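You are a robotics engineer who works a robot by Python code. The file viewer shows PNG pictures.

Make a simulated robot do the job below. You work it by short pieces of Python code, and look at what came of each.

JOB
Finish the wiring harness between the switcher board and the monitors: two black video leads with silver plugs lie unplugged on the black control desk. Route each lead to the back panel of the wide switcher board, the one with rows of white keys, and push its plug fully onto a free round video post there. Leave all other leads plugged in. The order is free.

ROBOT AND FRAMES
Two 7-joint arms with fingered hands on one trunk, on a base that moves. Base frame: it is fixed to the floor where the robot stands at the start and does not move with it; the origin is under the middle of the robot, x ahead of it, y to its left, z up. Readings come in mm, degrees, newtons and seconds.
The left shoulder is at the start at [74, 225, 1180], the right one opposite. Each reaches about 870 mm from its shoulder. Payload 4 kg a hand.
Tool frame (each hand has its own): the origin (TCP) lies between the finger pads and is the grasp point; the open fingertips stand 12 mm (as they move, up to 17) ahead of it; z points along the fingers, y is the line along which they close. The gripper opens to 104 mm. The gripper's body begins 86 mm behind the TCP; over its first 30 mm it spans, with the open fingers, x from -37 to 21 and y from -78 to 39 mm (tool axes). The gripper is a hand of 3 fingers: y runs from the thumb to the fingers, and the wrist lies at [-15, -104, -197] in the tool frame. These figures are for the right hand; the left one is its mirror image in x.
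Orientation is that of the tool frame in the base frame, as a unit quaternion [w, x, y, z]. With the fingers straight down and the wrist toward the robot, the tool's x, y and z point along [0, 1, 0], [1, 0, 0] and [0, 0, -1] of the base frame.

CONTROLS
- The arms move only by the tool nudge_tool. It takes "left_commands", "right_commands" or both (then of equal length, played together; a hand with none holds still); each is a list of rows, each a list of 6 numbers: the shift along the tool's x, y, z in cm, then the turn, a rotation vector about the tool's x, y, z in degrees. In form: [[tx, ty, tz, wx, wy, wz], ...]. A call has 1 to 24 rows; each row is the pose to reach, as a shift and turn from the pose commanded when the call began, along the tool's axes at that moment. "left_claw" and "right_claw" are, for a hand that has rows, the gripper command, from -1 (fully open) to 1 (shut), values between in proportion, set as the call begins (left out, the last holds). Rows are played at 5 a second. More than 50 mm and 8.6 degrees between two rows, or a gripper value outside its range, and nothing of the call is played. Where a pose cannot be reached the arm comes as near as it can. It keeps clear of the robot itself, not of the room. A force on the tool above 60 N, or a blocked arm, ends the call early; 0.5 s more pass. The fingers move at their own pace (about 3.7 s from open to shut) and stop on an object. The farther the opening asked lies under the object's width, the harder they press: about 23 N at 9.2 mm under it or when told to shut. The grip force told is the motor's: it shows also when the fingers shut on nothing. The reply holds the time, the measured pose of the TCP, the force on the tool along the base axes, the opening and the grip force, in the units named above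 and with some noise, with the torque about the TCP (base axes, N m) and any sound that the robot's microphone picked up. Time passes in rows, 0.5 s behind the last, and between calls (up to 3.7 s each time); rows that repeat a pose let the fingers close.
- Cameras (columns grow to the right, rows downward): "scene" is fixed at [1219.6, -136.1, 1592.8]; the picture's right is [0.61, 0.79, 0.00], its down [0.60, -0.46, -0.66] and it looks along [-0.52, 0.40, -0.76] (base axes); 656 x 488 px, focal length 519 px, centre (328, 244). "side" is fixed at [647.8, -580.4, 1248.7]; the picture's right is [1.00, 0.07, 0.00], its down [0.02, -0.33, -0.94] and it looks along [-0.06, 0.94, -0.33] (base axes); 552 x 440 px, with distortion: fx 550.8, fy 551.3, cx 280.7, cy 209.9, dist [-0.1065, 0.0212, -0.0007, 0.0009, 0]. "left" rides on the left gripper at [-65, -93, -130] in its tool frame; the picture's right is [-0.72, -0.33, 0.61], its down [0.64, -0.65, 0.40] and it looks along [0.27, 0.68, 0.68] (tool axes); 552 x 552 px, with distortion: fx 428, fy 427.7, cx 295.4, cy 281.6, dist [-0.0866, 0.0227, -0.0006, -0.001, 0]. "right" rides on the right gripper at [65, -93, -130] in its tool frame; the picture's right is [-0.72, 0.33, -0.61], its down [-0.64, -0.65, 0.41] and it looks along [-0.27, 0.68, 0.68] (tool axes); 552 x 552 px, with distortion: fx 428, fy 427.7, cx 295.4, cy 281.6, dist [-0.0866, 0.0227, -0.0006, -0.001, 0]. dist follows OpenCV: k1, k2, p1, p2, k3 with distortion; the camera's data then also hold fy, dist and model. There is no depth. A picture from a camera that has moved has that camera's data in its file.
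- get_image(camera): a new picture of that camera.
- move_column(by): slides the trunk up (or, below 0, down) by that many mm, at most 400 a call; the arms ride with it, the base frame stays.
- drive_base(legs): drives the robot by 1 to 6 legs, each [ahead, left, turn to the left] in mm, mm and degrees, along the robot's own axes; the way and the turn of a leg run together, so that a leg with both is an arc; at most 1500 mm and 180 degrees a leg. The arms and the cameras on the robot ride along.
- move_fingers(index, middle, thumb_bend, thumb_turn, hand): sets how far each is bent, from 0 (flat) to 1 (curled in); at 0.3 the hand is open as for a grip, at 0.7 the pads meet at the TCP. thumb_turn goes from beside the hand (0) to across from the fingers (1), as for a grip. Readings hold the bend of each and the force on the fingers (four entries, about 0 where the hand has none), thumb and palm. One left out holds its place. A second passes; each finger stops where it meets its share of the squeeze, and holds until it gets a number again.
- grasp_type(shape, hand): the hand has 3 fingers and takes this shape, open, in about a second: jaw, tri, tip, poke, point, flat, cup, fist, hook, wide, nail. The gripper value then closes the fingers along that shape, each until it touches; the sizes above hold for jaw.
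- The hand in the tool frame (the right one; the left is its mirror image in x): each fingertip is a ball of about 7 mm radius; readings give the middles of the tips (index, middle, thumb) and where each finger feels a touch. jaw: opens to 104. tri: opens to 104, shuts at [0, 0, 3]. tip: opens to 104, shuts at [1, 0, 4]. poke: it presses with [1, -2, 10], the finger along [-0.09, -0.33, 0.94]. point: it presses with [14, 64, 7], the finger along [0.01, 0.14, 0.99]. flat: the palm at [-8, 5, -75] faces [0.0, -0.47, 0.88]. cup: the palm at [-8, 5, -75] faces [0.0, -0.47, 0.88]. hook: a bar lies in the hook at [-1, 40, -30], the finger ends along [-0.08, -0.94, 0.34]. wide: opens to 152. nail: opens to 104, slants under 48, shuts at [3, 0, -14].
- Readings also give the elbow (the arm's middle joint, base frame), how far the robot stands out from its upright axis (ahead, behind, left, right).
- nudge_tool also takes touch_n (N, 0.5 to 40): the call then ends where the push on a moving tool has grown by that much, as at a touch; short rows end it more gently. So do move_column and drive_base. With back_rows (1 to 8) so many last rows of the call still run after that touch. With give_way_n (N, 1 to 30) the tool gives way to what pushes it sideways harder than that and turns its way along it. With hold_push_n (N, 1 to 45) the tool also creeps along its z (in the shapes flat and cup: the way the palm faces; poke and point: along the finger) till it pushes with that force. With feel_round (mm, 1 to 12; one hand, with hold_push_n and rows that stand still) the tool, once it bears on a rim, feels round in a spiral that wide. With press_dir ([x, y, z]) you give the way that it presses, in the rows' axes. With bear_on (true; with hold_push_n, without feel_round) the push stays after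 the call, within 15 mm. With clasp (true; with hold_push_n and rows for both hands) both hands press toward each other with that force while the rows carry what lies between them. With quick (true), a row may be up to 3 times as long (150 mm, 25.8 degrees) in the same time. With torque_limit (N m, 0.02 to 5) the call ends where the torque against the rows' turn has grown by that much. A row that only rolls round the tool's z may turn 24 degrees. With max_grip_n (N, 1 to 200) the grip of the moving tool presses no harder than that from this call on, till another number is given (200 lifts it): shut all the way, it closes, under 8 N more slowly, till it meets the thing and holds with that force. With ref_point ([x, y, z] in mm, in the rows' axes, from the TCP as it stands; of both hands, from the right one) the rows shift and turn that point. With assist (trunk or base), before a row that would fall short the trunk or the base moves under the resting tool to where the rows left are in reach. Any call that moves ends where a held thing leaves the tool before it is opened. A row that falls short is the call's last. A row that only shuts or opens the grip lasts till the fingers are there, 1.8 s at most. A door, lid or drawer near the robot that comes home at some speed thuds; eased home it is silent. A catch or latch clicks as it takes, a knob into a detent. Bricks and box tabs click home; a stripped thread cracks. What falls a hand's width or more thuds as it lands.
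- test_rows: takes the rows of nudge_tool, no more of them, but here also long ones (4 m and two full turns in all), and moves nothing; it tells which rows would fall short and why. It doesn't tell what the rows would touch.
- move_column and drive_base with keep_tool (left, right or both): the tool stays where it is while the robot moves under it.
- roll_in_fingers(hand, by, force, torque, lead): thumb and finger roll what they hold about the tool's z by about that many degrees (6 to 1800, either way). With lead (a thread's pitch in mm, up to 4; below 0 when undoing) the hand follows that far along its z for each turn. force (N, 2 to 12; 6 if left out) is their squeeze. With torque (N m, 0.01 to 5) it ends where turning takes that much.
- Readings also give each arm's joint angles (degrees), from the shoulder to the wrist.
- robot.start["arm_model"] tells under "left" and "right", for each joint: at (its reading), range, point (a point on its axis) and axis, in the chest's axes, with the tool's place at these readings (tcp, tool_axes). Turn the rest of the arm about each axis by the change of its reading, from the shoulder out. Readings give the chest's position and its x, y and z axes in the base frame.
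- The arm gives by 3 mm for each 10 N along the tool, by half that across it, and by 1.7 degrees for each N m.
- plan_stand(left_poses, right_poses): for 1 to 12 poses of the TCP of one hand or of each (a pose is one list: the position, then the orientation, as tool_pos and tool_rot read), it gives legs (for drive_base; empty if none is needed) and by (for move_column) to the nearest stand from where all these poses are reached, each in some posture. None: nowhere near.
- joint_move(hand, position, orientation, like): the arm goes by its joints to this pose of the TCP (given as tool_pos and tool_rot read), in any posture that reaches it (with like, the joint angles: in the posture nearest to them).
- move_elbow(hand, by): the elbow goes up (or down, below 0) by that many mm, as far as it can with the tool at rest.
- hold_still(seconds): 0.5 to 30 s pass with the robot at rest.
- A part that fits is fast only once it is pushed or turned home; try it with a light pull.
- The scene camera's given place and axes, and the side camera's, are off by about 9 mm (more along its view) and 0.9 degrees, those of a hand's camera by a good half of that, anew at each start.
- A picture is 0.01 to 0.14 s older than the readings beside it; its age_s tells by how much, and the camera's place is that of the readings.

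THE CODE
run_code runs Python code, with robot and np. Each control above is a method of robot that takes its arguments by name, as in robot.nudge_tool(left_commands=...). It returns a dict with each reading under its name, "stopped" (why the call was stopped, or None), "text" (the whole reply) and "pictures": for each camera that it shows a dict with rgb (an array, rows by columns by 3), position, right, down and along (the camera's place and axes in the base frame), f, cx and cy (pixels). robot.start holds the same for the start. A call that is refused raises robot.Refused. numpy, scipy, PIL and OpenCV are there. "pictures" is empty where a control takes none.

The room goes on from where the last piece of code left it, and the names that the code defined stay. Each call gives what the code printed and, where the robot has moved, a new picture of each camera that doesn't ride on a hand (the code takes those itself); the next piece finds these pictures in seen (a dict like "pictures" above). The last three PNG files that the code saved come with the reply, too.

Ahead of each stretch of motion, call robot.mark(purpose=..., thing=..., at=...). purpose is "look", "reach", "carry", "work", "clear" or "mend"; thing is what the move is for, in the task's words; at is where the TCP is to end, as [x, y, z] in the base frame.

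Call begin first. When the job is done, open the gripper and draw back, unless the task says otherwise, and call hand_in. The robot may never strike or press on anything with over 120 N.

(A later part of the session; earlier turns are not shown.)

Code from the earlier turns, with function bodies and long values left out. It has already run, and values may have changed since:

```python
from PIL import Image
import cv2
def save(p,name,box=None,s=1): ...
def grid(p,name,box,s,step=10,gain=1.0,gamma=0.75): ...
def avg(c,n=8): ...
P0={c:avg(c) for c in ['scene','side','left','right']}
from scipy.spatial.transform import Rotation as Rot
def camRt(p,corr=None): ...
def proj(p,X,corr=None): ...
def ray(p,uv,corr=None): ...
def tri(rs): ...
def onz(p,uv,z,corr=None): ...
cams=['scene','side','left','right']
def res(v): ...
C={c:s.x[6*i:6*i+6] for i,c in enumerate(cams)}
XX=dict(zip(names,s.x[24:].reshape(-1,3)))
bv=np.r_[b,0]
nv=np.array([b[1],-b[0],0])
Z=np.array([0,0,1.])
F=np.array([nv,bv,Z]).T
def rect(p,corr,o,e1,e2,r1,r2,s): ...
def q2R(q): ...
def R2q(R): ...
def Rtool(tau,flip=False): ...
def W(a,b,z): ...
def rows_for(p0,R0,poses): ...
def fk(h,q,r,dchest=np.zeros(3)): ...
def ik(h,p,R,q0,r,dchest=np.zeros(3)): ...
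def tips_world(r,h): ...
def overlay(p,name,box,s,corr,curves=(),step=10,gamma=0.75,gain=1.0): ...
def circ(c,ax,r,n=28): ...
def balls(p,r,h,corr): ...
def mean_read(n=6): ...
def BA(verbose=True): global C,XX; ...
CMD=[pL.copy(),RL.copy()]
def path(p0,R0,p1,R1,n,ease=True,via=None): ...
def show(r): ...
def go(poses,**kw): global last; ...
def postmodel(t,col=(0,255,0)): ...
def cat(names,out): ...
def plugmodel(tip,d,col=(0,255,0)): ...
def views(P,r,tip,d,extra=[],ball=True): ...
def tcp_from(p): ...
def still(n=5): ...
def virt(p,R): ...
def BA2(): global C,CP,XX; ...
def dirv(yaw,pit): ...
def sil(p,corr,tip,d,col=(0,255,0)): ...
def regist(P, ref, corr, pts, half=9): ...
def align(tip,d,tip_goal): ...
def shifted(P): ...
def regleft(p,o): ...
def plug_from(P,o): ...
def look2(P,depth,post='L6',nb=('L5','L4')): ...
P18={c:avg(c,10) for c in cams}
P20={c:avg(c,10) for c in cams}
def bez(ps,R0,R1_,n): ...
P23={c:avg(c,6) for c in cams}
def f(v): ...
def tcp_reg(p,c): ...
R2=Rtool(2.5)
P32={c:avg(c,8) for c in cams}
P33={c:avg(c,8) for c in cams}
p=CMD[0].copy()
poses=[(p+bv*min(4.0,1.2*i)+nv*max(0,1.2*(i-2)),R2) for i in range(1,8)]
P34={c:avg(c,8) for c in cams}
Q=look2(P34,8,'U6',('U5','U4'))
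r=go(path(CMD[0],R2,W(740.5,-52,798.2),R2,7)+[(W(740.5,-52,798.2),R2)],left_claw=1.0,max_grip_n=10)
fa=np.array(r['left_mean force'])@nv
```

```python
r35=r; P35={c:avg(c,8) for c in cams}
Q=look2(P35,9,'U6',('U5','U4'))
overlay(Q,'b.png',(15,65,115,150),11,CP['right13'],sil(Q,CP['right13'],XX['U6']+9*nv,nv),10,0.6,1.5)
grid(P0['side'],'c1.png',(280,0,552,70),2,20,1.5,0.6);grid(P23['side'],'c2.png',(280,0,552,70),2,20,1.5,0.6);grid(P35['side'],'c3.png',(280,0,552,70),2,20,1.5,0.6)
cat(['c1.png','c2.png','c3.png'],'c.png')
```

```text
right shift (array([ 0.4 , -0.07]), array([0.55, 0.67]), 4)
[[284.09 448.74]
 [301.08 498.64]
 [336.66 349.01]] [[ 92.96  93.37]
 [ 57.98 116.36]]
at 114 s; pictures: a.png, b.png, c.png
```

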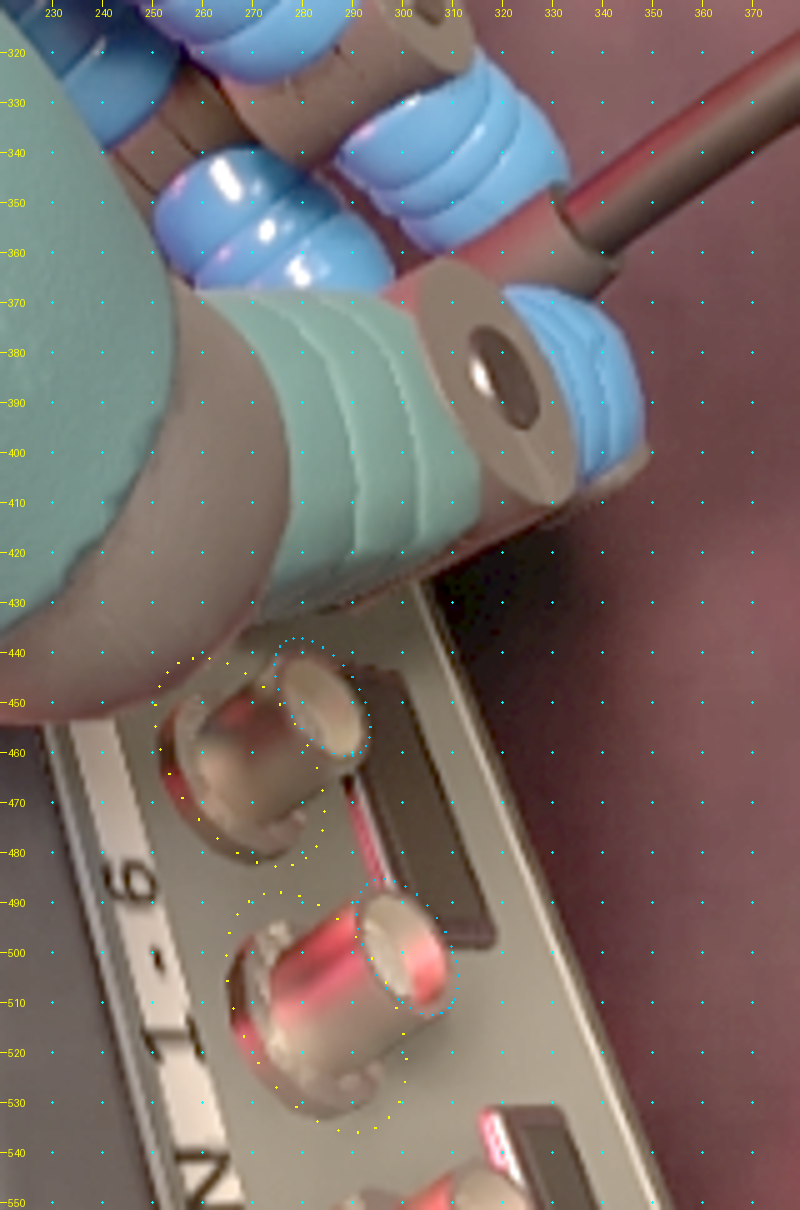

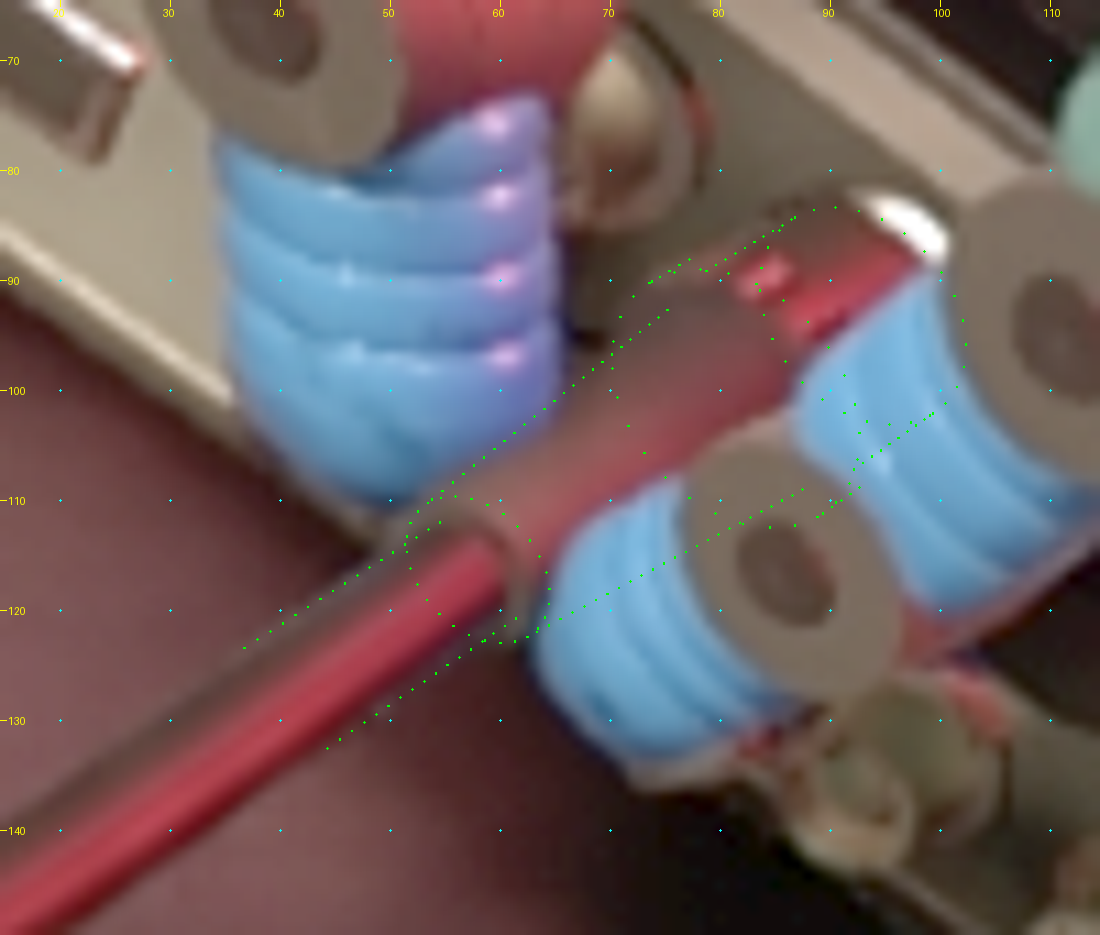

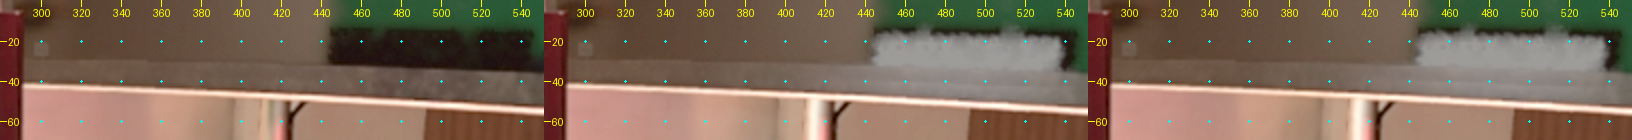

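```python
robot.mark(purpose='clear',thing='second black video lead',at=W(660,-10,915).tolist())
p=W(743,-53.2,800.3)
poses=[((CMD[0]+p)/2,R2),(p,R2),(p,R2),(p+Z,R2)]+bez([p+Z,W(735,-53,835),W(700,-40,890),W(660,-10,915)],R2,Rtool(10),14)
r=go(poses,left_claw=0.4)
r36=r; P36={c:avg(c,10) for c in cams}
RP=[(224,233),(297,266),(163,184),(186,203),(114,152),(174,136),(35,58)]
Q=shifted(P36)
overlay(Q,'c1.png',(35,70,110,140),9,CP['right13'],sil(Q,CP['right13'],XX['U6']+8.5*nv,nv),10,0.6,1.3)
overlay(Q,'c2.png',(170,195,235,265),9,CP['right13'],sil(Q,CP['right13'],XX['L6']+8.5*nv,nv),10,0.6,1.3)
cat(['c1.png','c2.png'],'a.png')
grid(P36['left'],'b.png',(0,0,552,552),2,40,1.3,0.65)
grid(P36['side'],'c.png',(310,255,410,345),11,10,1.3,0.65)
```

```text
t 118.5 stopped None | abz [659.64  -8.16 916.1 ] cmd [660. -10. 915.] rot err [0.28 1.87 0.3 ]
  F [ 0.09 -0.05 -0.3 ] T [ 0.02 -0.02  0.  ] open 30.1 grip 0.0 ff [0.0, 0.0, 0.1, 0.0, 0.0, 0.0] tips [[-5.2, 22.9, 3.5], [11.1, 23.0, 3.2], [-0.1, -23.6, 2.6]]
   {"left joints allow a turn about the tool's z of": [140.0, -190.0]}
right shift (array([ 0.22, -0.06]), array([0.13, 0.15]), 5)
at 119 s; pictures: scene, side, a.png, b.png, c.png
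```

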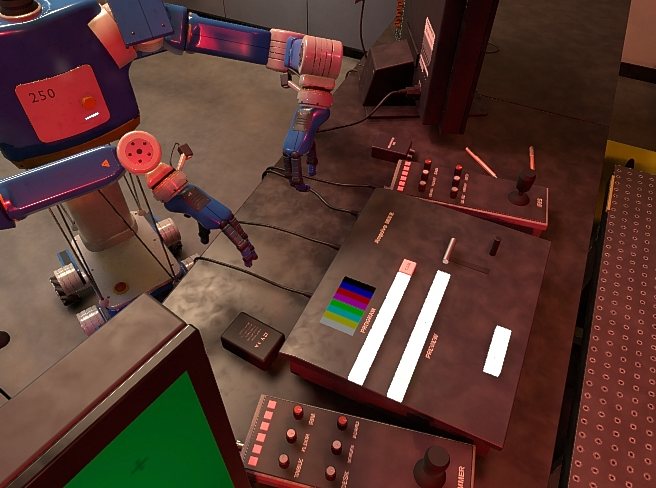

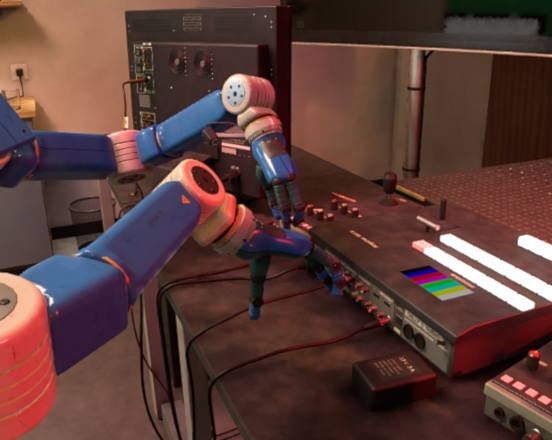

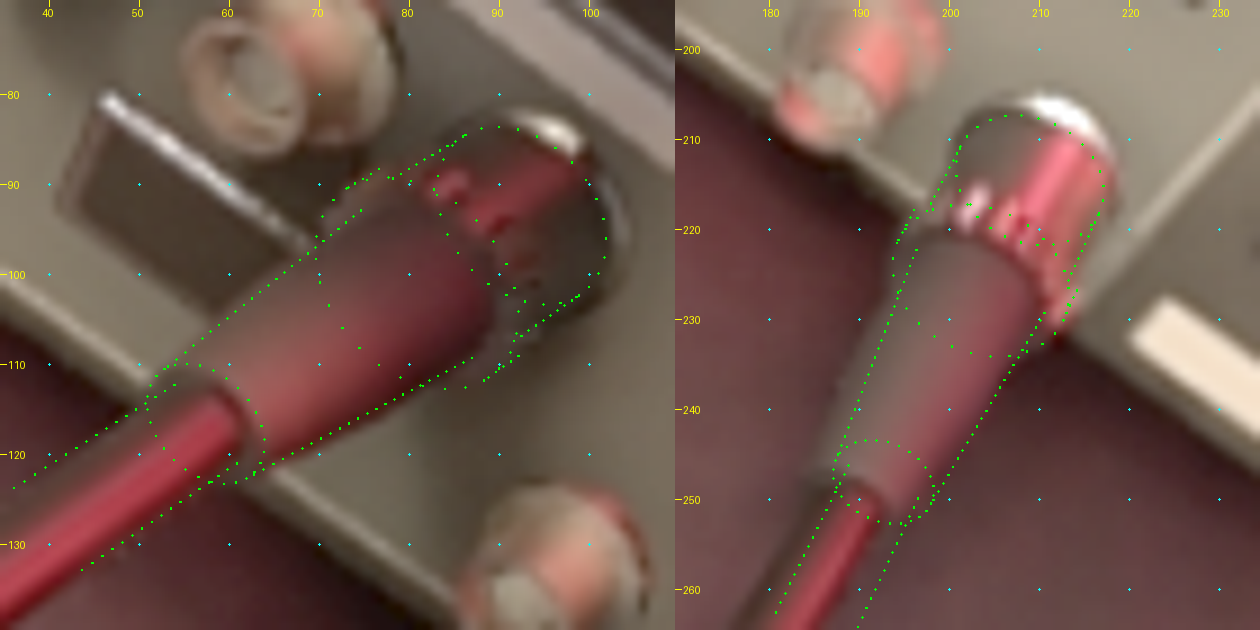

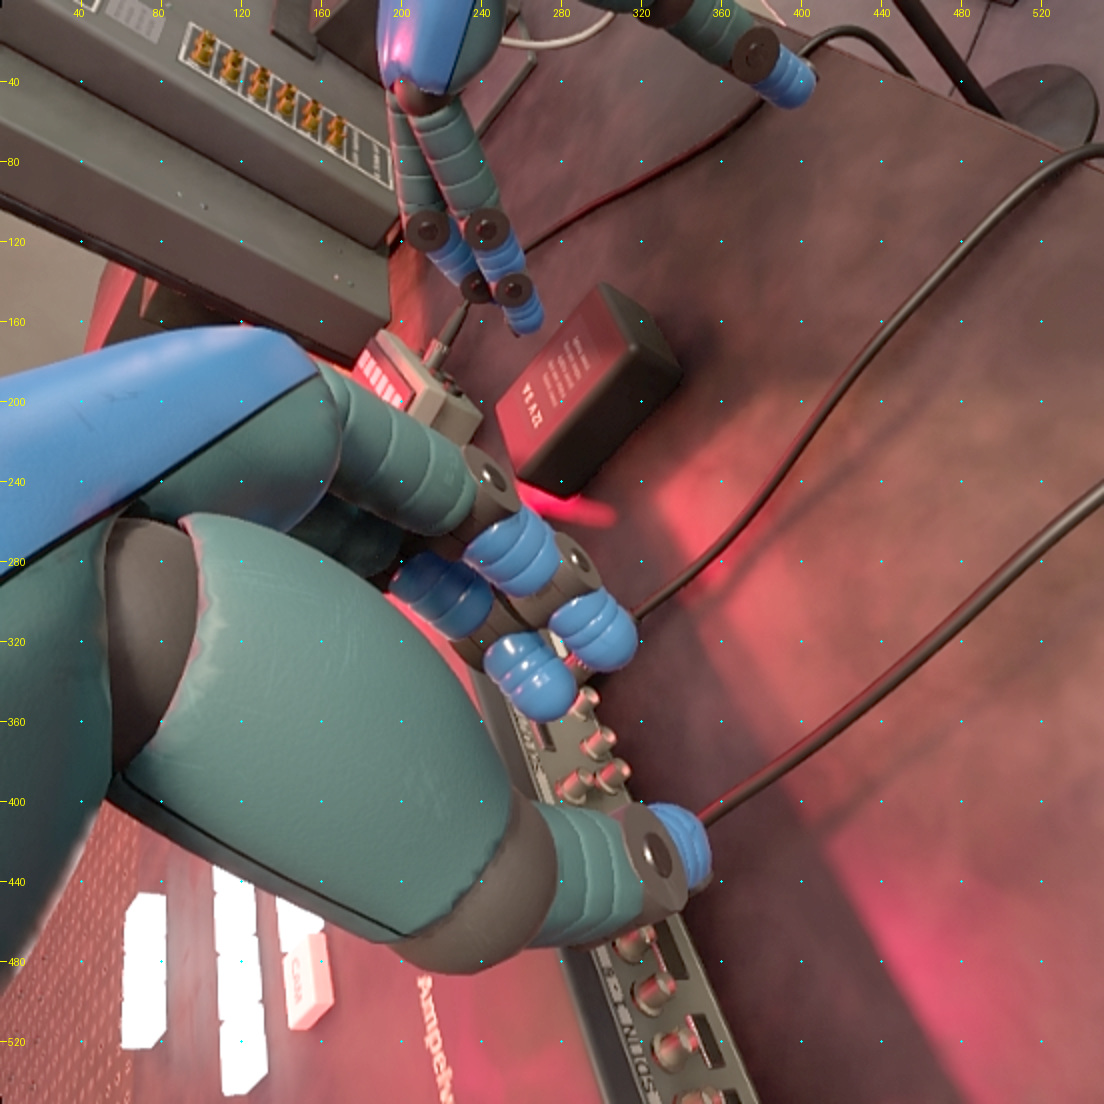

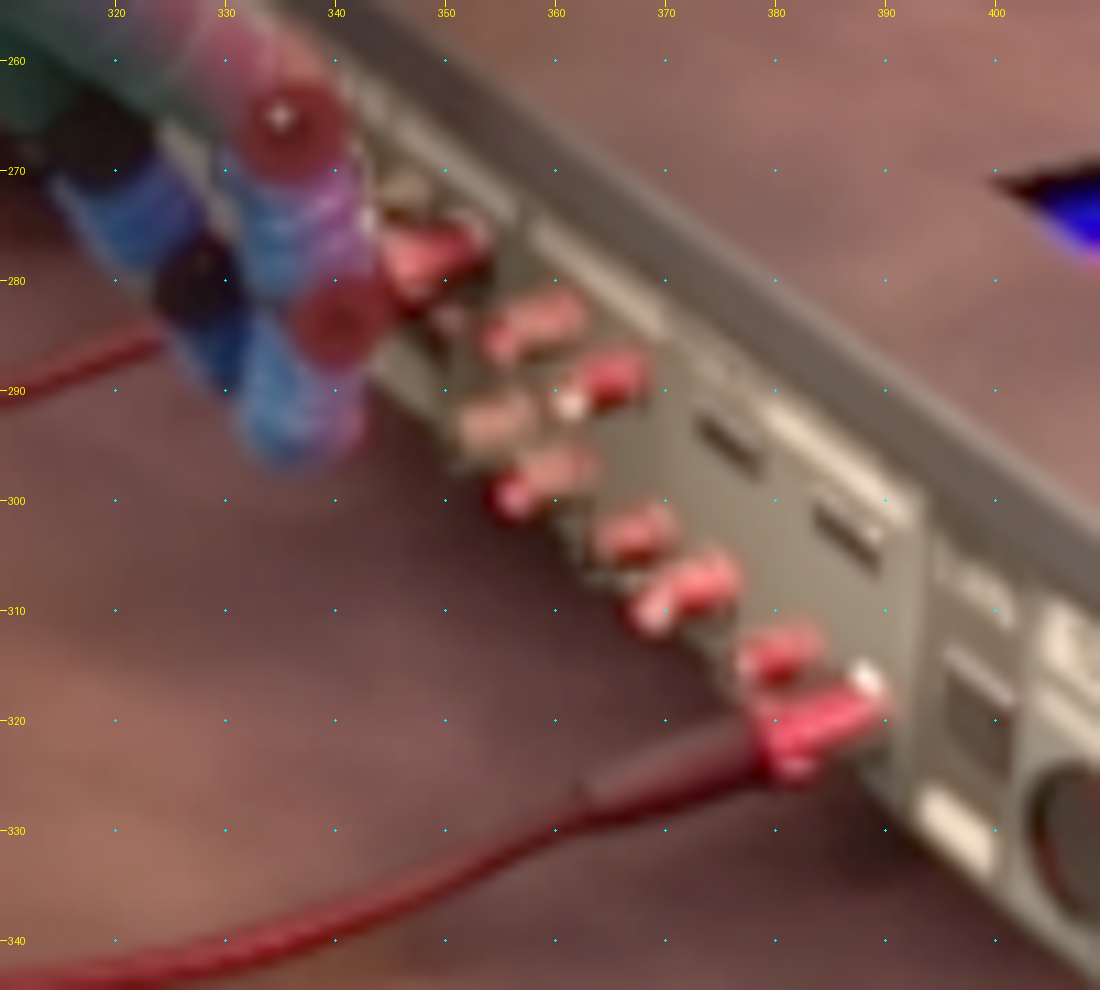

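```python
eA,err=tri([ray(Q,(188.3,251.7),CP['right13']),ray(P36['side'],(362.3,328.3),C['side'])]); print(eA@F,err)
eA=W(728.7,-165.0,765.6)
pivA=XX['L6']+4.3*nv; dA=(pivA-eA)/np.linalg.norm(pivA-eA); tA=eA+46*dA
dRA=Rot.from_rotvec(np.cross(nv,dA)).as_matrix()
pgA=tA+dRA@W(-37.5,-0.8,4.9); psA=pivA+dRA.T@(pgA-pivA); offA=W(-0.2,-0.9,-1.2); print(pgA@F,psA@F)
robot.mark(purpose='mend',thing='first plug, drooping on its video post',at=pgA.tolist())
r=go(bez([CMD[0],W(715,-70,900),W(733,-167,860),pgA+offA+W(-3,0,35),pgA+offA],CMD[1],dRA@R2,18),left_claw=0.58)
r37=r; P37={c:avg(c,8) for c in cams}
Q=shifted(P37)
overlay(P37['left'],'a.png',(220,310,380,552),5,C['left'],postmodel(XX['L5'],(0,200,255))+postmodel(XX['L4'],(0,200,255))+sil(P37['left'],C['left'],tA,dA),10,0.55,1.7)
overlay(Q,'b.png',(165,190,235,275),12,CP['right13'],sil(Q,CP['right13'],tA,dA),10,0.6,1.3)
print(proj(P37['left'],np.array([XX['L5'],XX['L4'],eA]),C['left']),proj(Q,eA,CP['right13']))
```

```text
[ 727.2  -164.97  767.13] [np.float64(0.2326948832598212), np.float64(0.23269488325963733)]
[ 736.52 -165.98  771.51] [ 736.88 -166.69  775.63]
t 122.5 stopped None | abz [ 736.65 -165.68  771.6 ] cmd [ 736.32 -166.88  770.31] rot err [-0.17  2.37 -0.95]
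  F [1.08 0.11 0.2 ] T [ 0.02 -0.01  0.  ] open 21.0 grip 0.1 ff [0.1, 0.1, 0.0, 0.0, 0.1, 0.0] tips [[-6.2, 18.1, 4.9], [11.6, 18.0, 4.3], [0.2, -17.8, 3.9]]
   {"left joints allow a turn about the tool's z of": [30.0, -80.0]}
right shift (array([0.28, 0.13]), array([0.05, 0.03]), 3)
[[273.92 455.99]
 [294.3  516.8 ]
 [328.65 357.17]] [188.07 251.63]
at 122 s; pictures: scene, side, a.png, b.png
```

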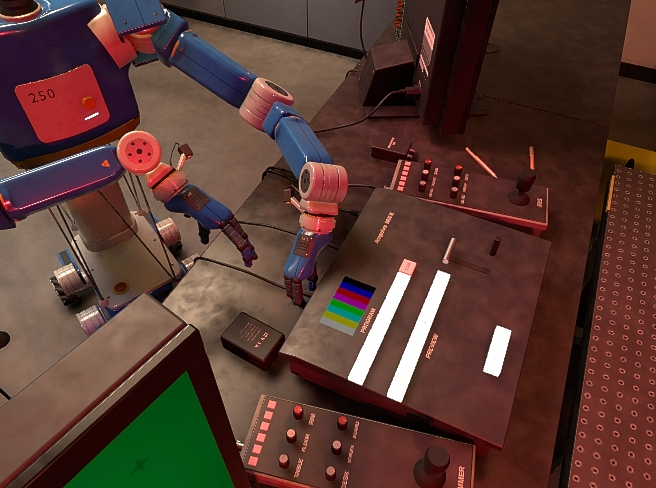

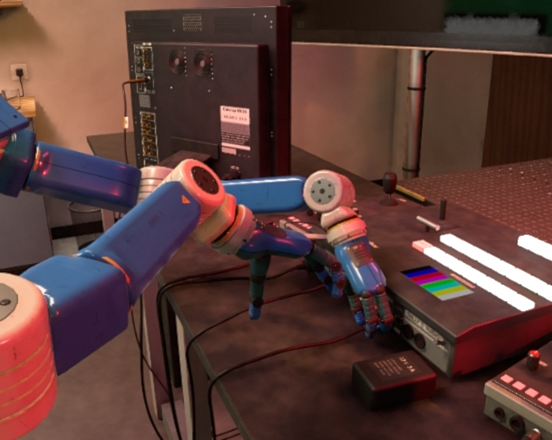

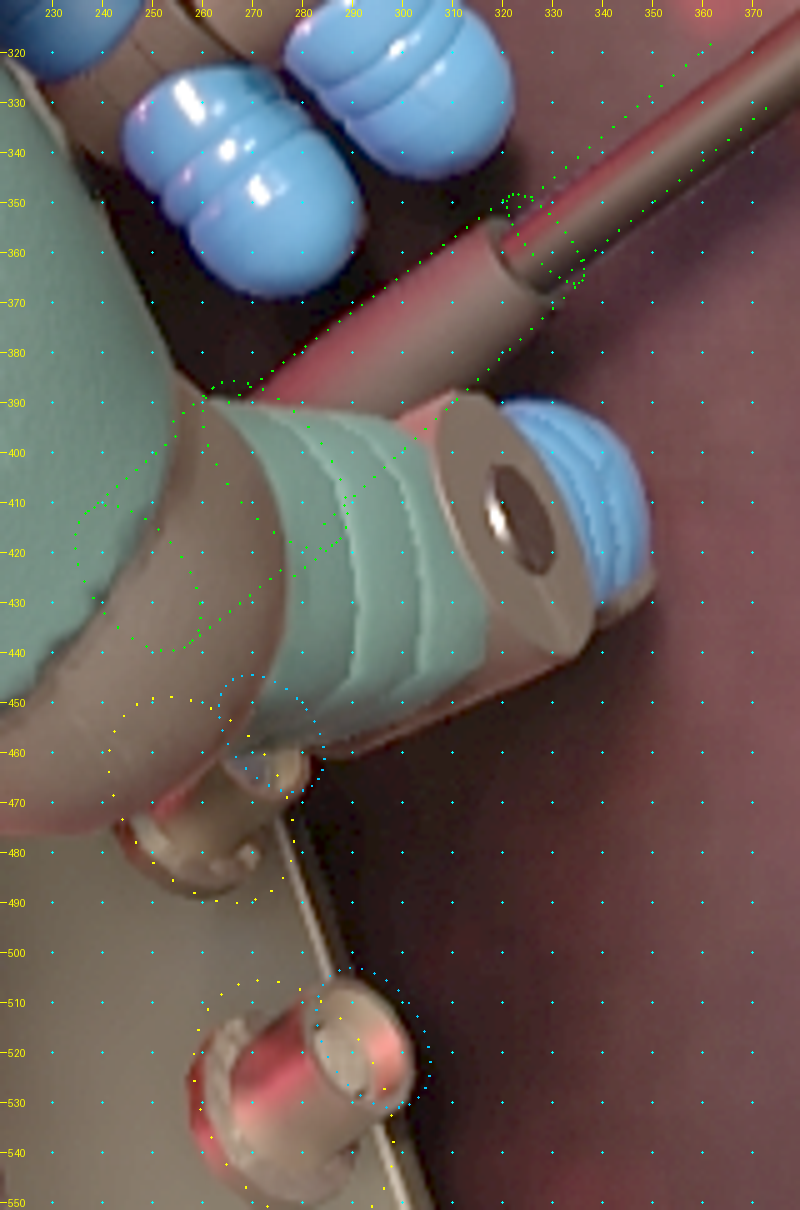

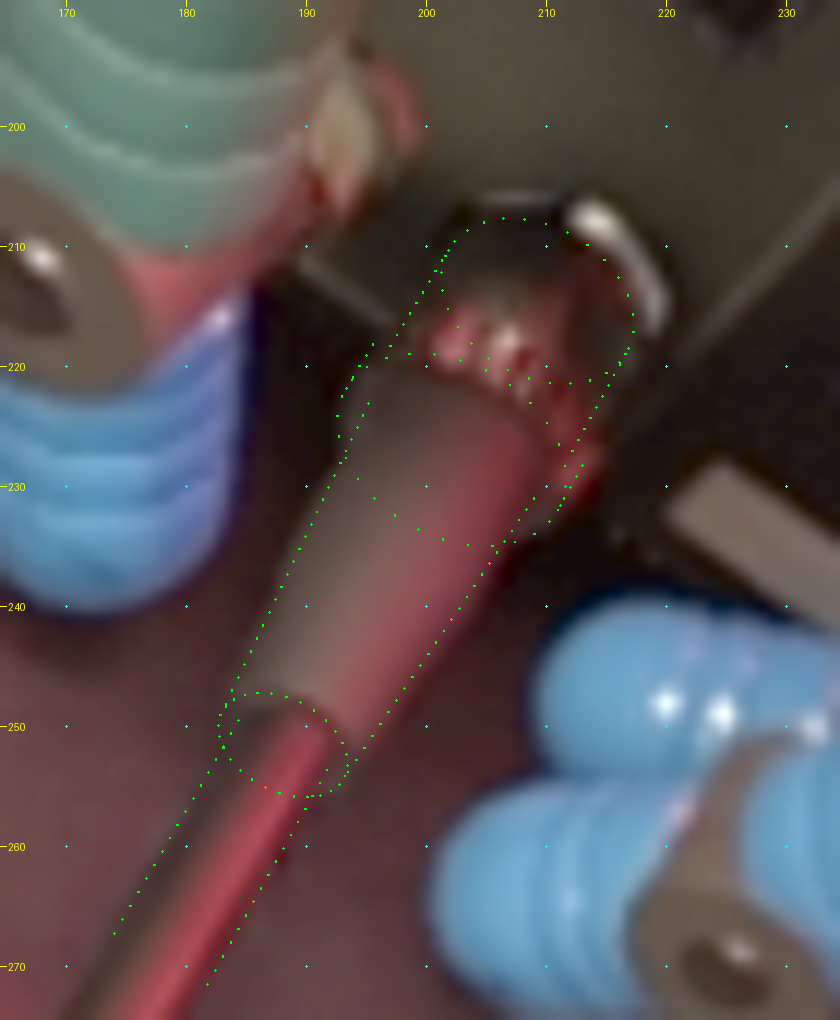

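```python
r=go([(CMD[0]+W(0.8,-0.3,0),CMD[1].copy())]*6,left_claw=1.0,max_grip_n=6)
if r['left_finger forces'][4]>4:
    r=go(path(CMD[0],CMD[1],psA+offA+W(2.8,-0.3,0),R2,7),left_claw=1.0,max_grip_n=14)
r38=r; P38={c:avg(c,8) for c in cams}
RP=[(297,266),(114,152),(146,141),(122,122),(112,92),(35,58),(141,171)]
Q=look2(P38,8.5)
```

```text
t 124.4 stopped None | abz [ 735.82 -164.9   772.5 ] cmd [ 737.12 -167.18  770.31] rot err [-0.17  2.37 -0.95]
  F [-0.47 -0.88  1.6 ] T [0.01 0.04 0.01] open 1.0 grip 6.2 ff [4.4, 2.3, 0.1, 0.1, 7.4, 0.0] tips [[-5.8, 7.6, 5.1], [10.1, 9.9, 3.3], [-0.1, -11.6, 3.1]]
   {'left_mean force': [-0.04, -0.7, 0.85], 'left_touch': [[-6.0, 3.4, 5.5], [11.2, 4.1, 4.7], [-0.8, -5.4, 5.6]], 'right_mean force': [-0.19, -0.05, -0.04], "left joints allow a turn about the tool's z of": [30.0, -80.0]}
t 126.2 stopped None | abz [ 737.63 -167.45  775.8 ] cmd [ 739.48 -167.89  774.43] rot err [0.04 9.39 0.16]
  F [-3.88  0.36  1.1 ] T [ 0.03 -0.01 -0.02] open 0.5 grip 13.8 ff [7.4, 6.1, 0.0, 0.0, 16.2, 0.1] tips [[-9.0, 6.7, 5.0], [10.6, 8.6, 5.0], [-0.6, -11.2, 4.2]]
   {'left_touch': [[-6.9, 3.1, 5.5], [10.4, 3.7, 4.5], [-1.2, -6.0, 4.8]], "left joints allow a turn about the tool's z of": [10.0, -90.0]}
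right shift (array([-0.15,  0.16]), array([0.19, 0.17]), 6)
[[273.72 456.13]
 [293.61 517.71]
 [327.48 356.  ]] [[208.54 214.84]
 [192.29 248.3 ]]
at 126 s; pictures: scene, side, a.png, b.png
```

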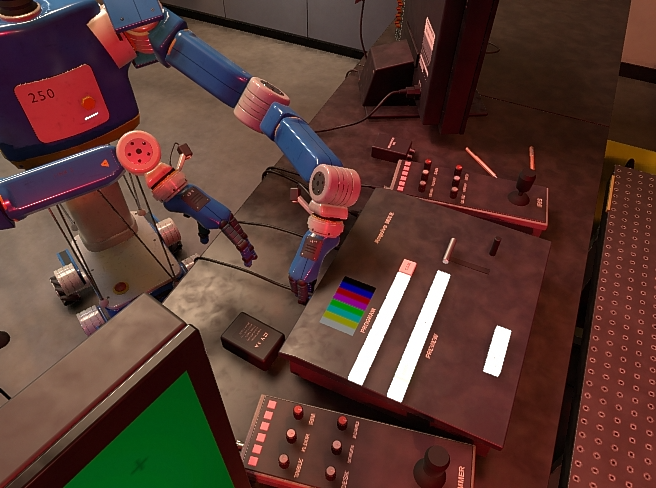

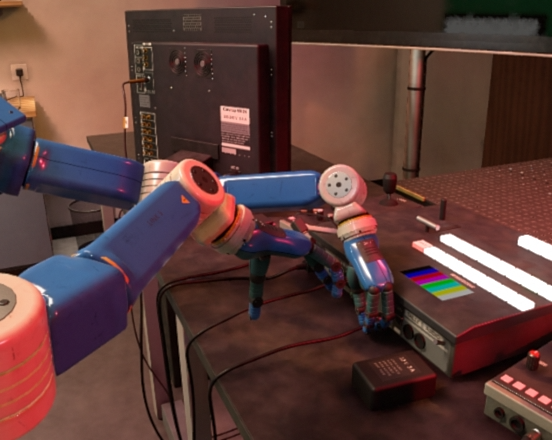

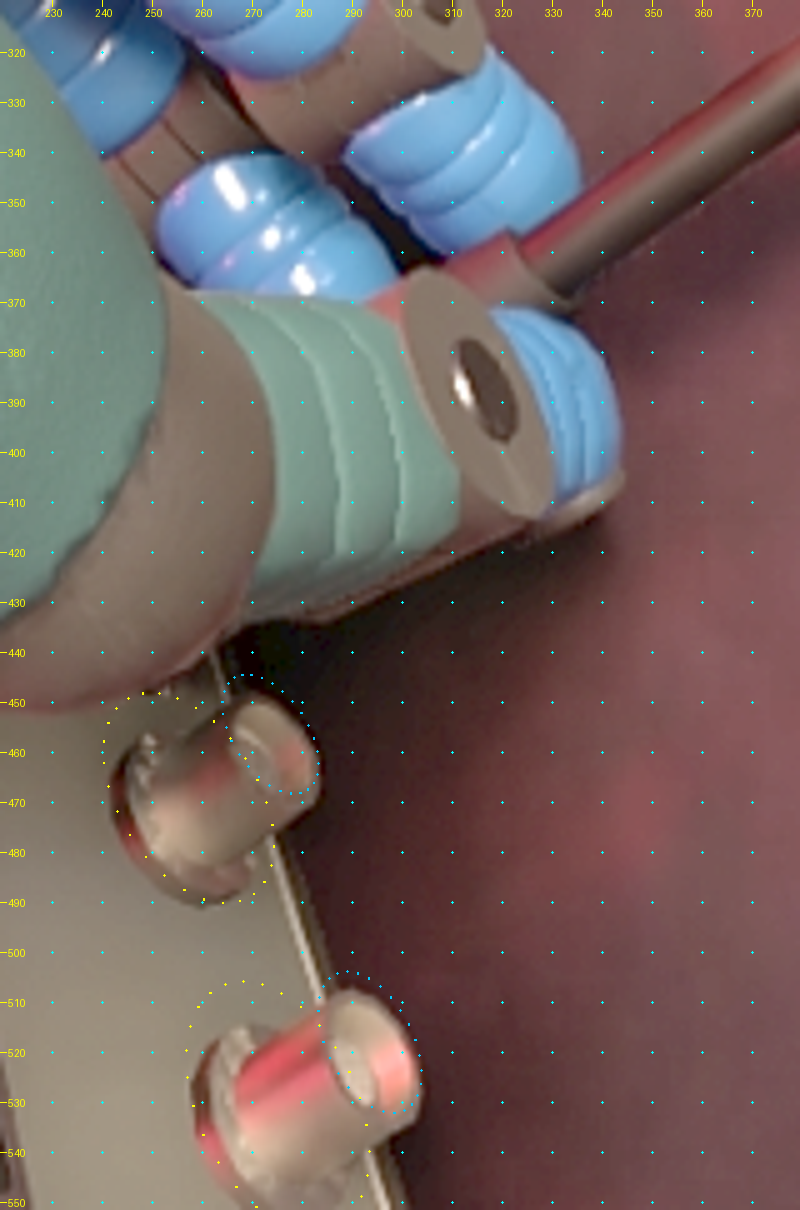

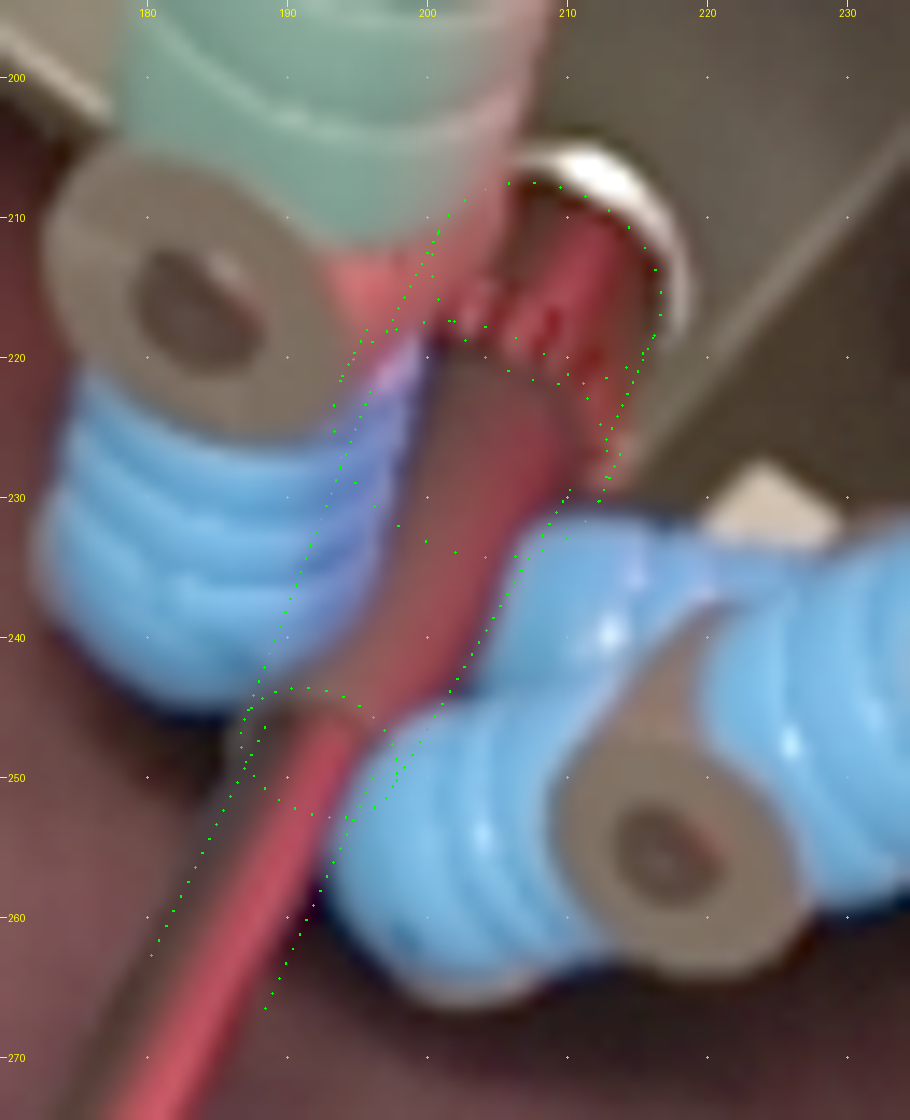

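```python
robot.mark(purpose='work',thing='first plug, pressing it home straight',at=W(744,-167,775).tolist())
p=CMD[0].copy()
poses=[(p-0.8*Z,R2)]*2+[(p-0.8*Z+(12*nv+1.8*bv-0.7*Z)*i/7,R2) for i in range(1,8)]
r=go(poses,left_claw=1.0,max_grip_n=22)
r39=r; P39={c:avg(c,8) for c in cams}
Q=look2(P39,8.5)
```

```text
t 128.4 stopped None | abz [ 743.57 -169.7   776.1 ] cmd [ 751.48 -166.09  772.93] rot err [ 0.12  9.97 -0.31]
  F [-18.2    0.27   1.2 ] T [-0.04  0.05 -0.08] open 0.2 grip 21.4 ff [15.9, 6.8, 0.0, 0.0, 23.0, 0.0] tips [[-6.4, 7.7, 4.0], [11.6, 8.2, 4.4], [-6.3, -11.0, 3.9]]
   {'left_touch': [[-5.2, 4.1, 5.1], [11.7, 2.9, 5.0], [-5.1, -5.3, 5.4]], "left joints allow a turn about the tool's z of": [10.0, -90.0]}
right shift (array([-0.84,  0.35]), array([0.6 , 0.73]), 6)
[[288.42 460.87]
 [310.6  523.97]
 [343.1  358.39]] [[207.85 215.03]
 [191.6  248.49]]
at 128 s; pictures: scene, side, a.png, b.png
```

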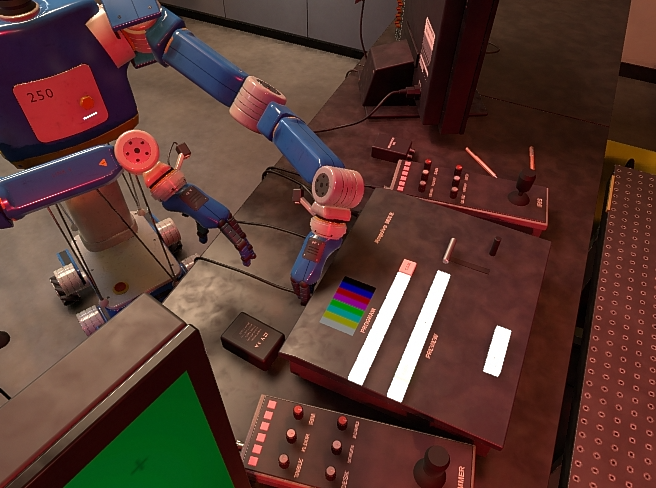

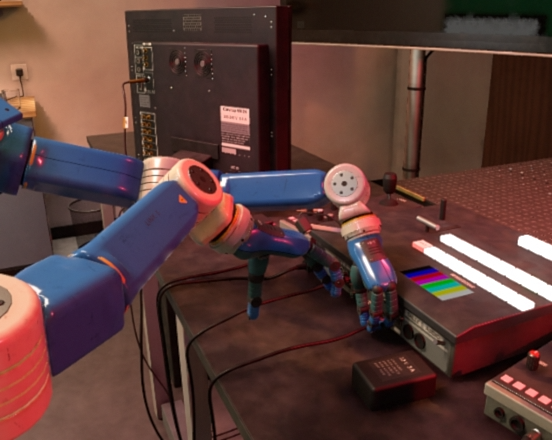

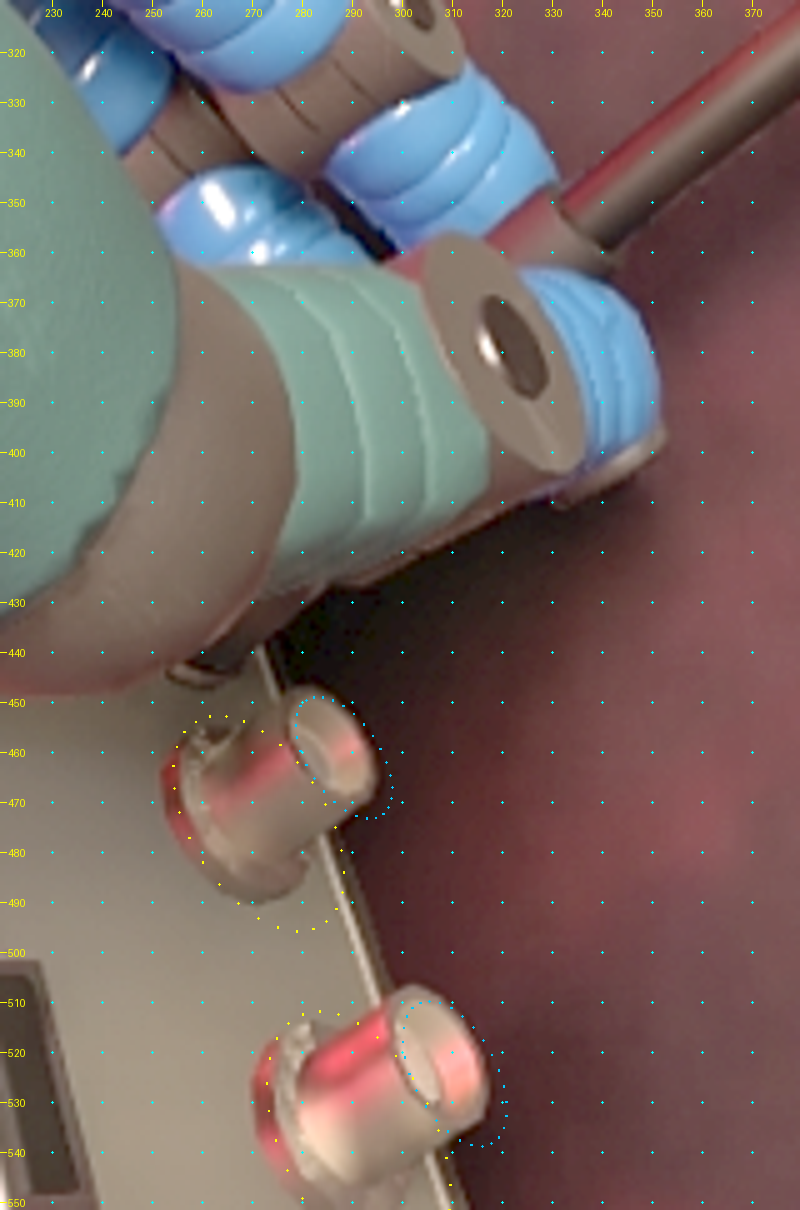

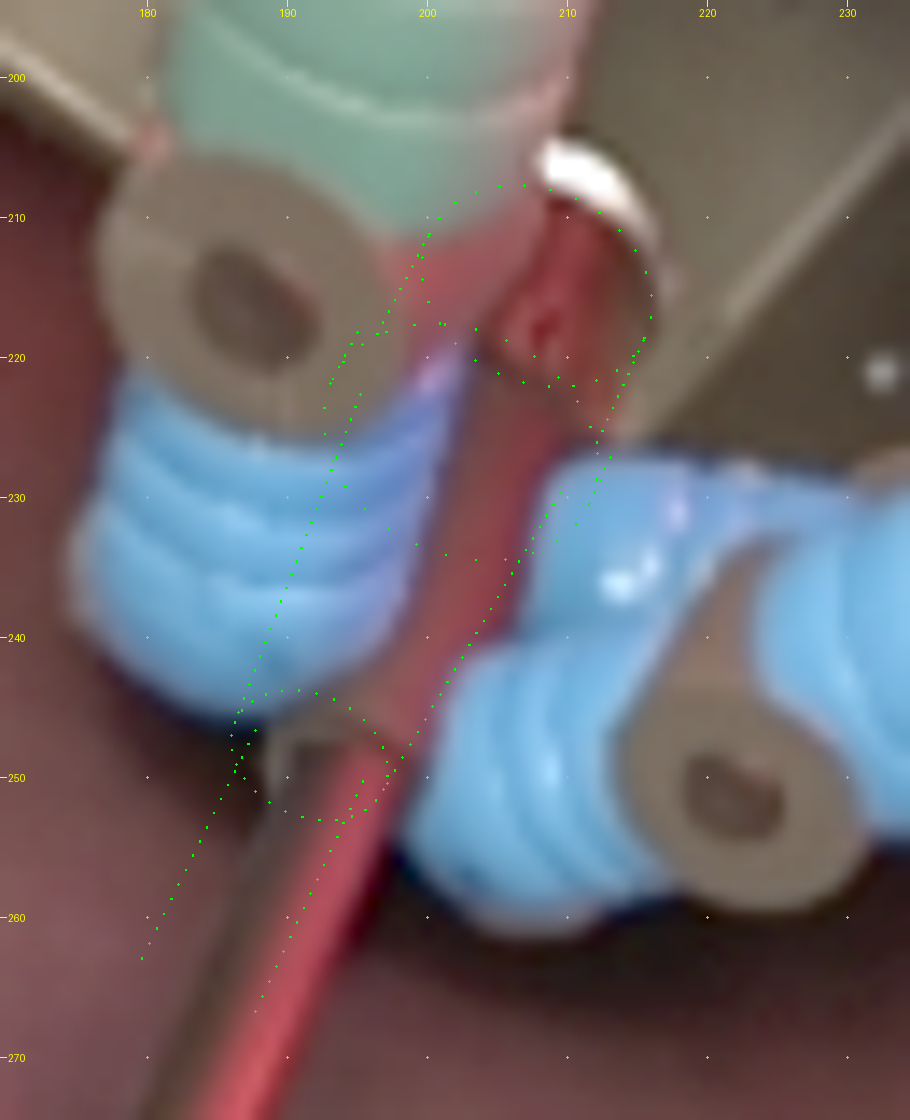

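```python
p=CMD[0].copy()
poses=[(p+(3.8*bv+2.5*nv)*i/6,R2) for i in range(1,7)]
r=go(poses)
r40=r; P40={c:avg(c,8) for c in cams}
Q=look2(P40,8.5)
```

```text
t 130.0 stopped None | abz [ 743.01 -167.14  776.7 ] cmd [ 753.98 -162.29  772.93] rot err [-0.07 10.03 -0.69]
  F [-22.1   -5.36   2.6 ] T [ 0.    0.09 -0.17] open 0.2 grip 21.9 ff [17.5, 10.1, 0.0, 0.0, 22.0, 0.1] tips [[-6.4, 7.7, 4.0], [11.6, 8.2, 4.4], [-5.9, -10.1, 3.5]]
   {'left_touch': [[-5.3, 3.8, 6.0], [11.7, 4.4, 4.5], [-4.6, -4.6, 5.4]], "left joints allow a turn about the tool's z of": [10.0, -90.0]}
right shift (array([-2.26, -0.52]), array([0.39, 0.66]), 5)
[[287.08 453.31]
 [309.02 514.96]
 [341.05 351.69]] [[206.42 214.16]
 [190.17 247.63]]
at 130 s; pictures: scene, side, a.png, b.png
```

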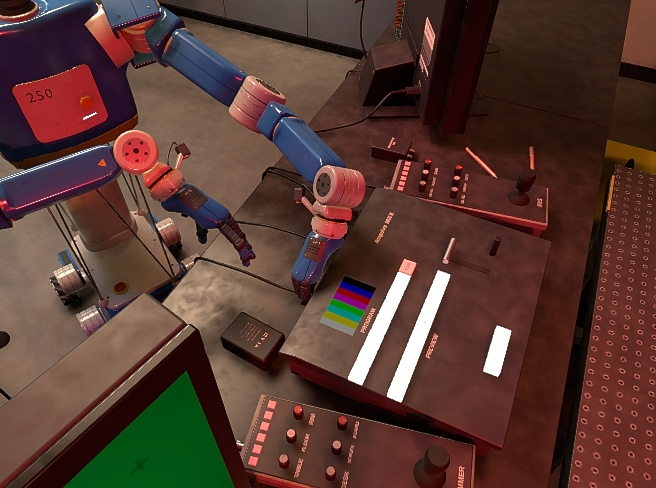

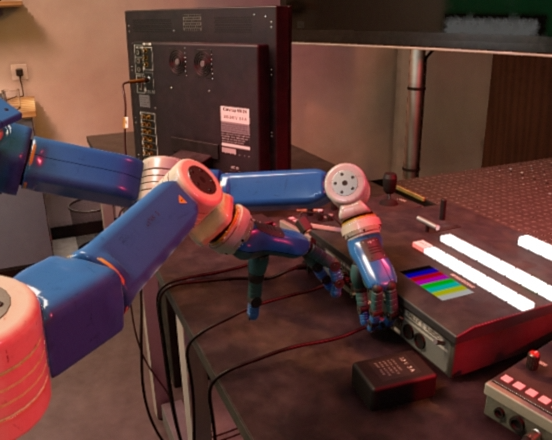

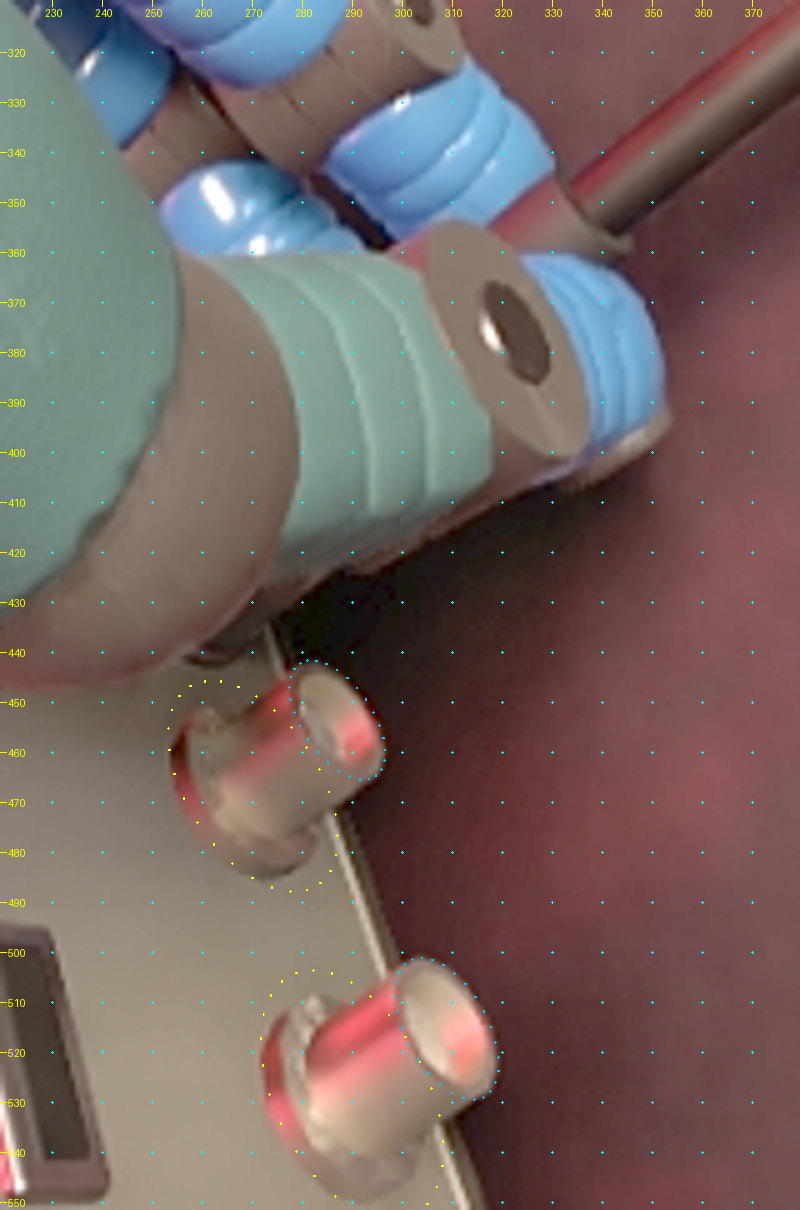

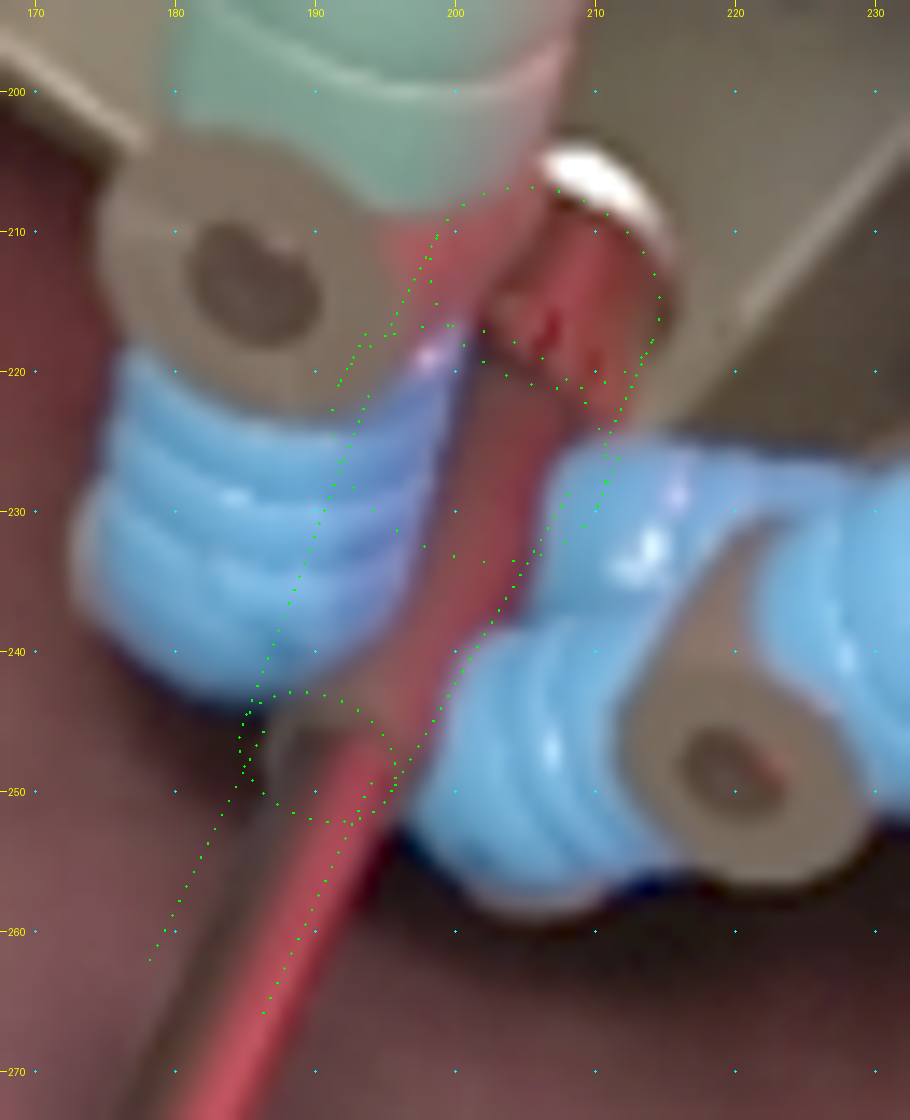

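```python
def dif(a,b):
    A=cv2.GaussianBlur(a['rgb'].astype(np.float32),(0,0),1.5)+8; B=cv2.GaussianBlur(b['rgb'].astype(np.float32),(0,0),1.5)+8
    return np.clip(128+250*np.log(B/A),0,255).astype(np.uint8)
Image.fromarray(np.hstack([dif(P18['side'],P20['side']),dif(P32['side'],P35['side']),dif(P20['side'],P40['side'])])).save('a.png')
Image.fromarray(np.hstack([dif(P18['scene'],P20['scene']),dif(P32['scene'],P35['scene'])])).save('b.png')
Image.fromarray(np.hstack([P18['right']['rgb'],P20['right']['rgb'],P40['right']['rgb']])).save('c.png')
```

```text
at 130 s; pictures: a.png, b.png, c.png
```

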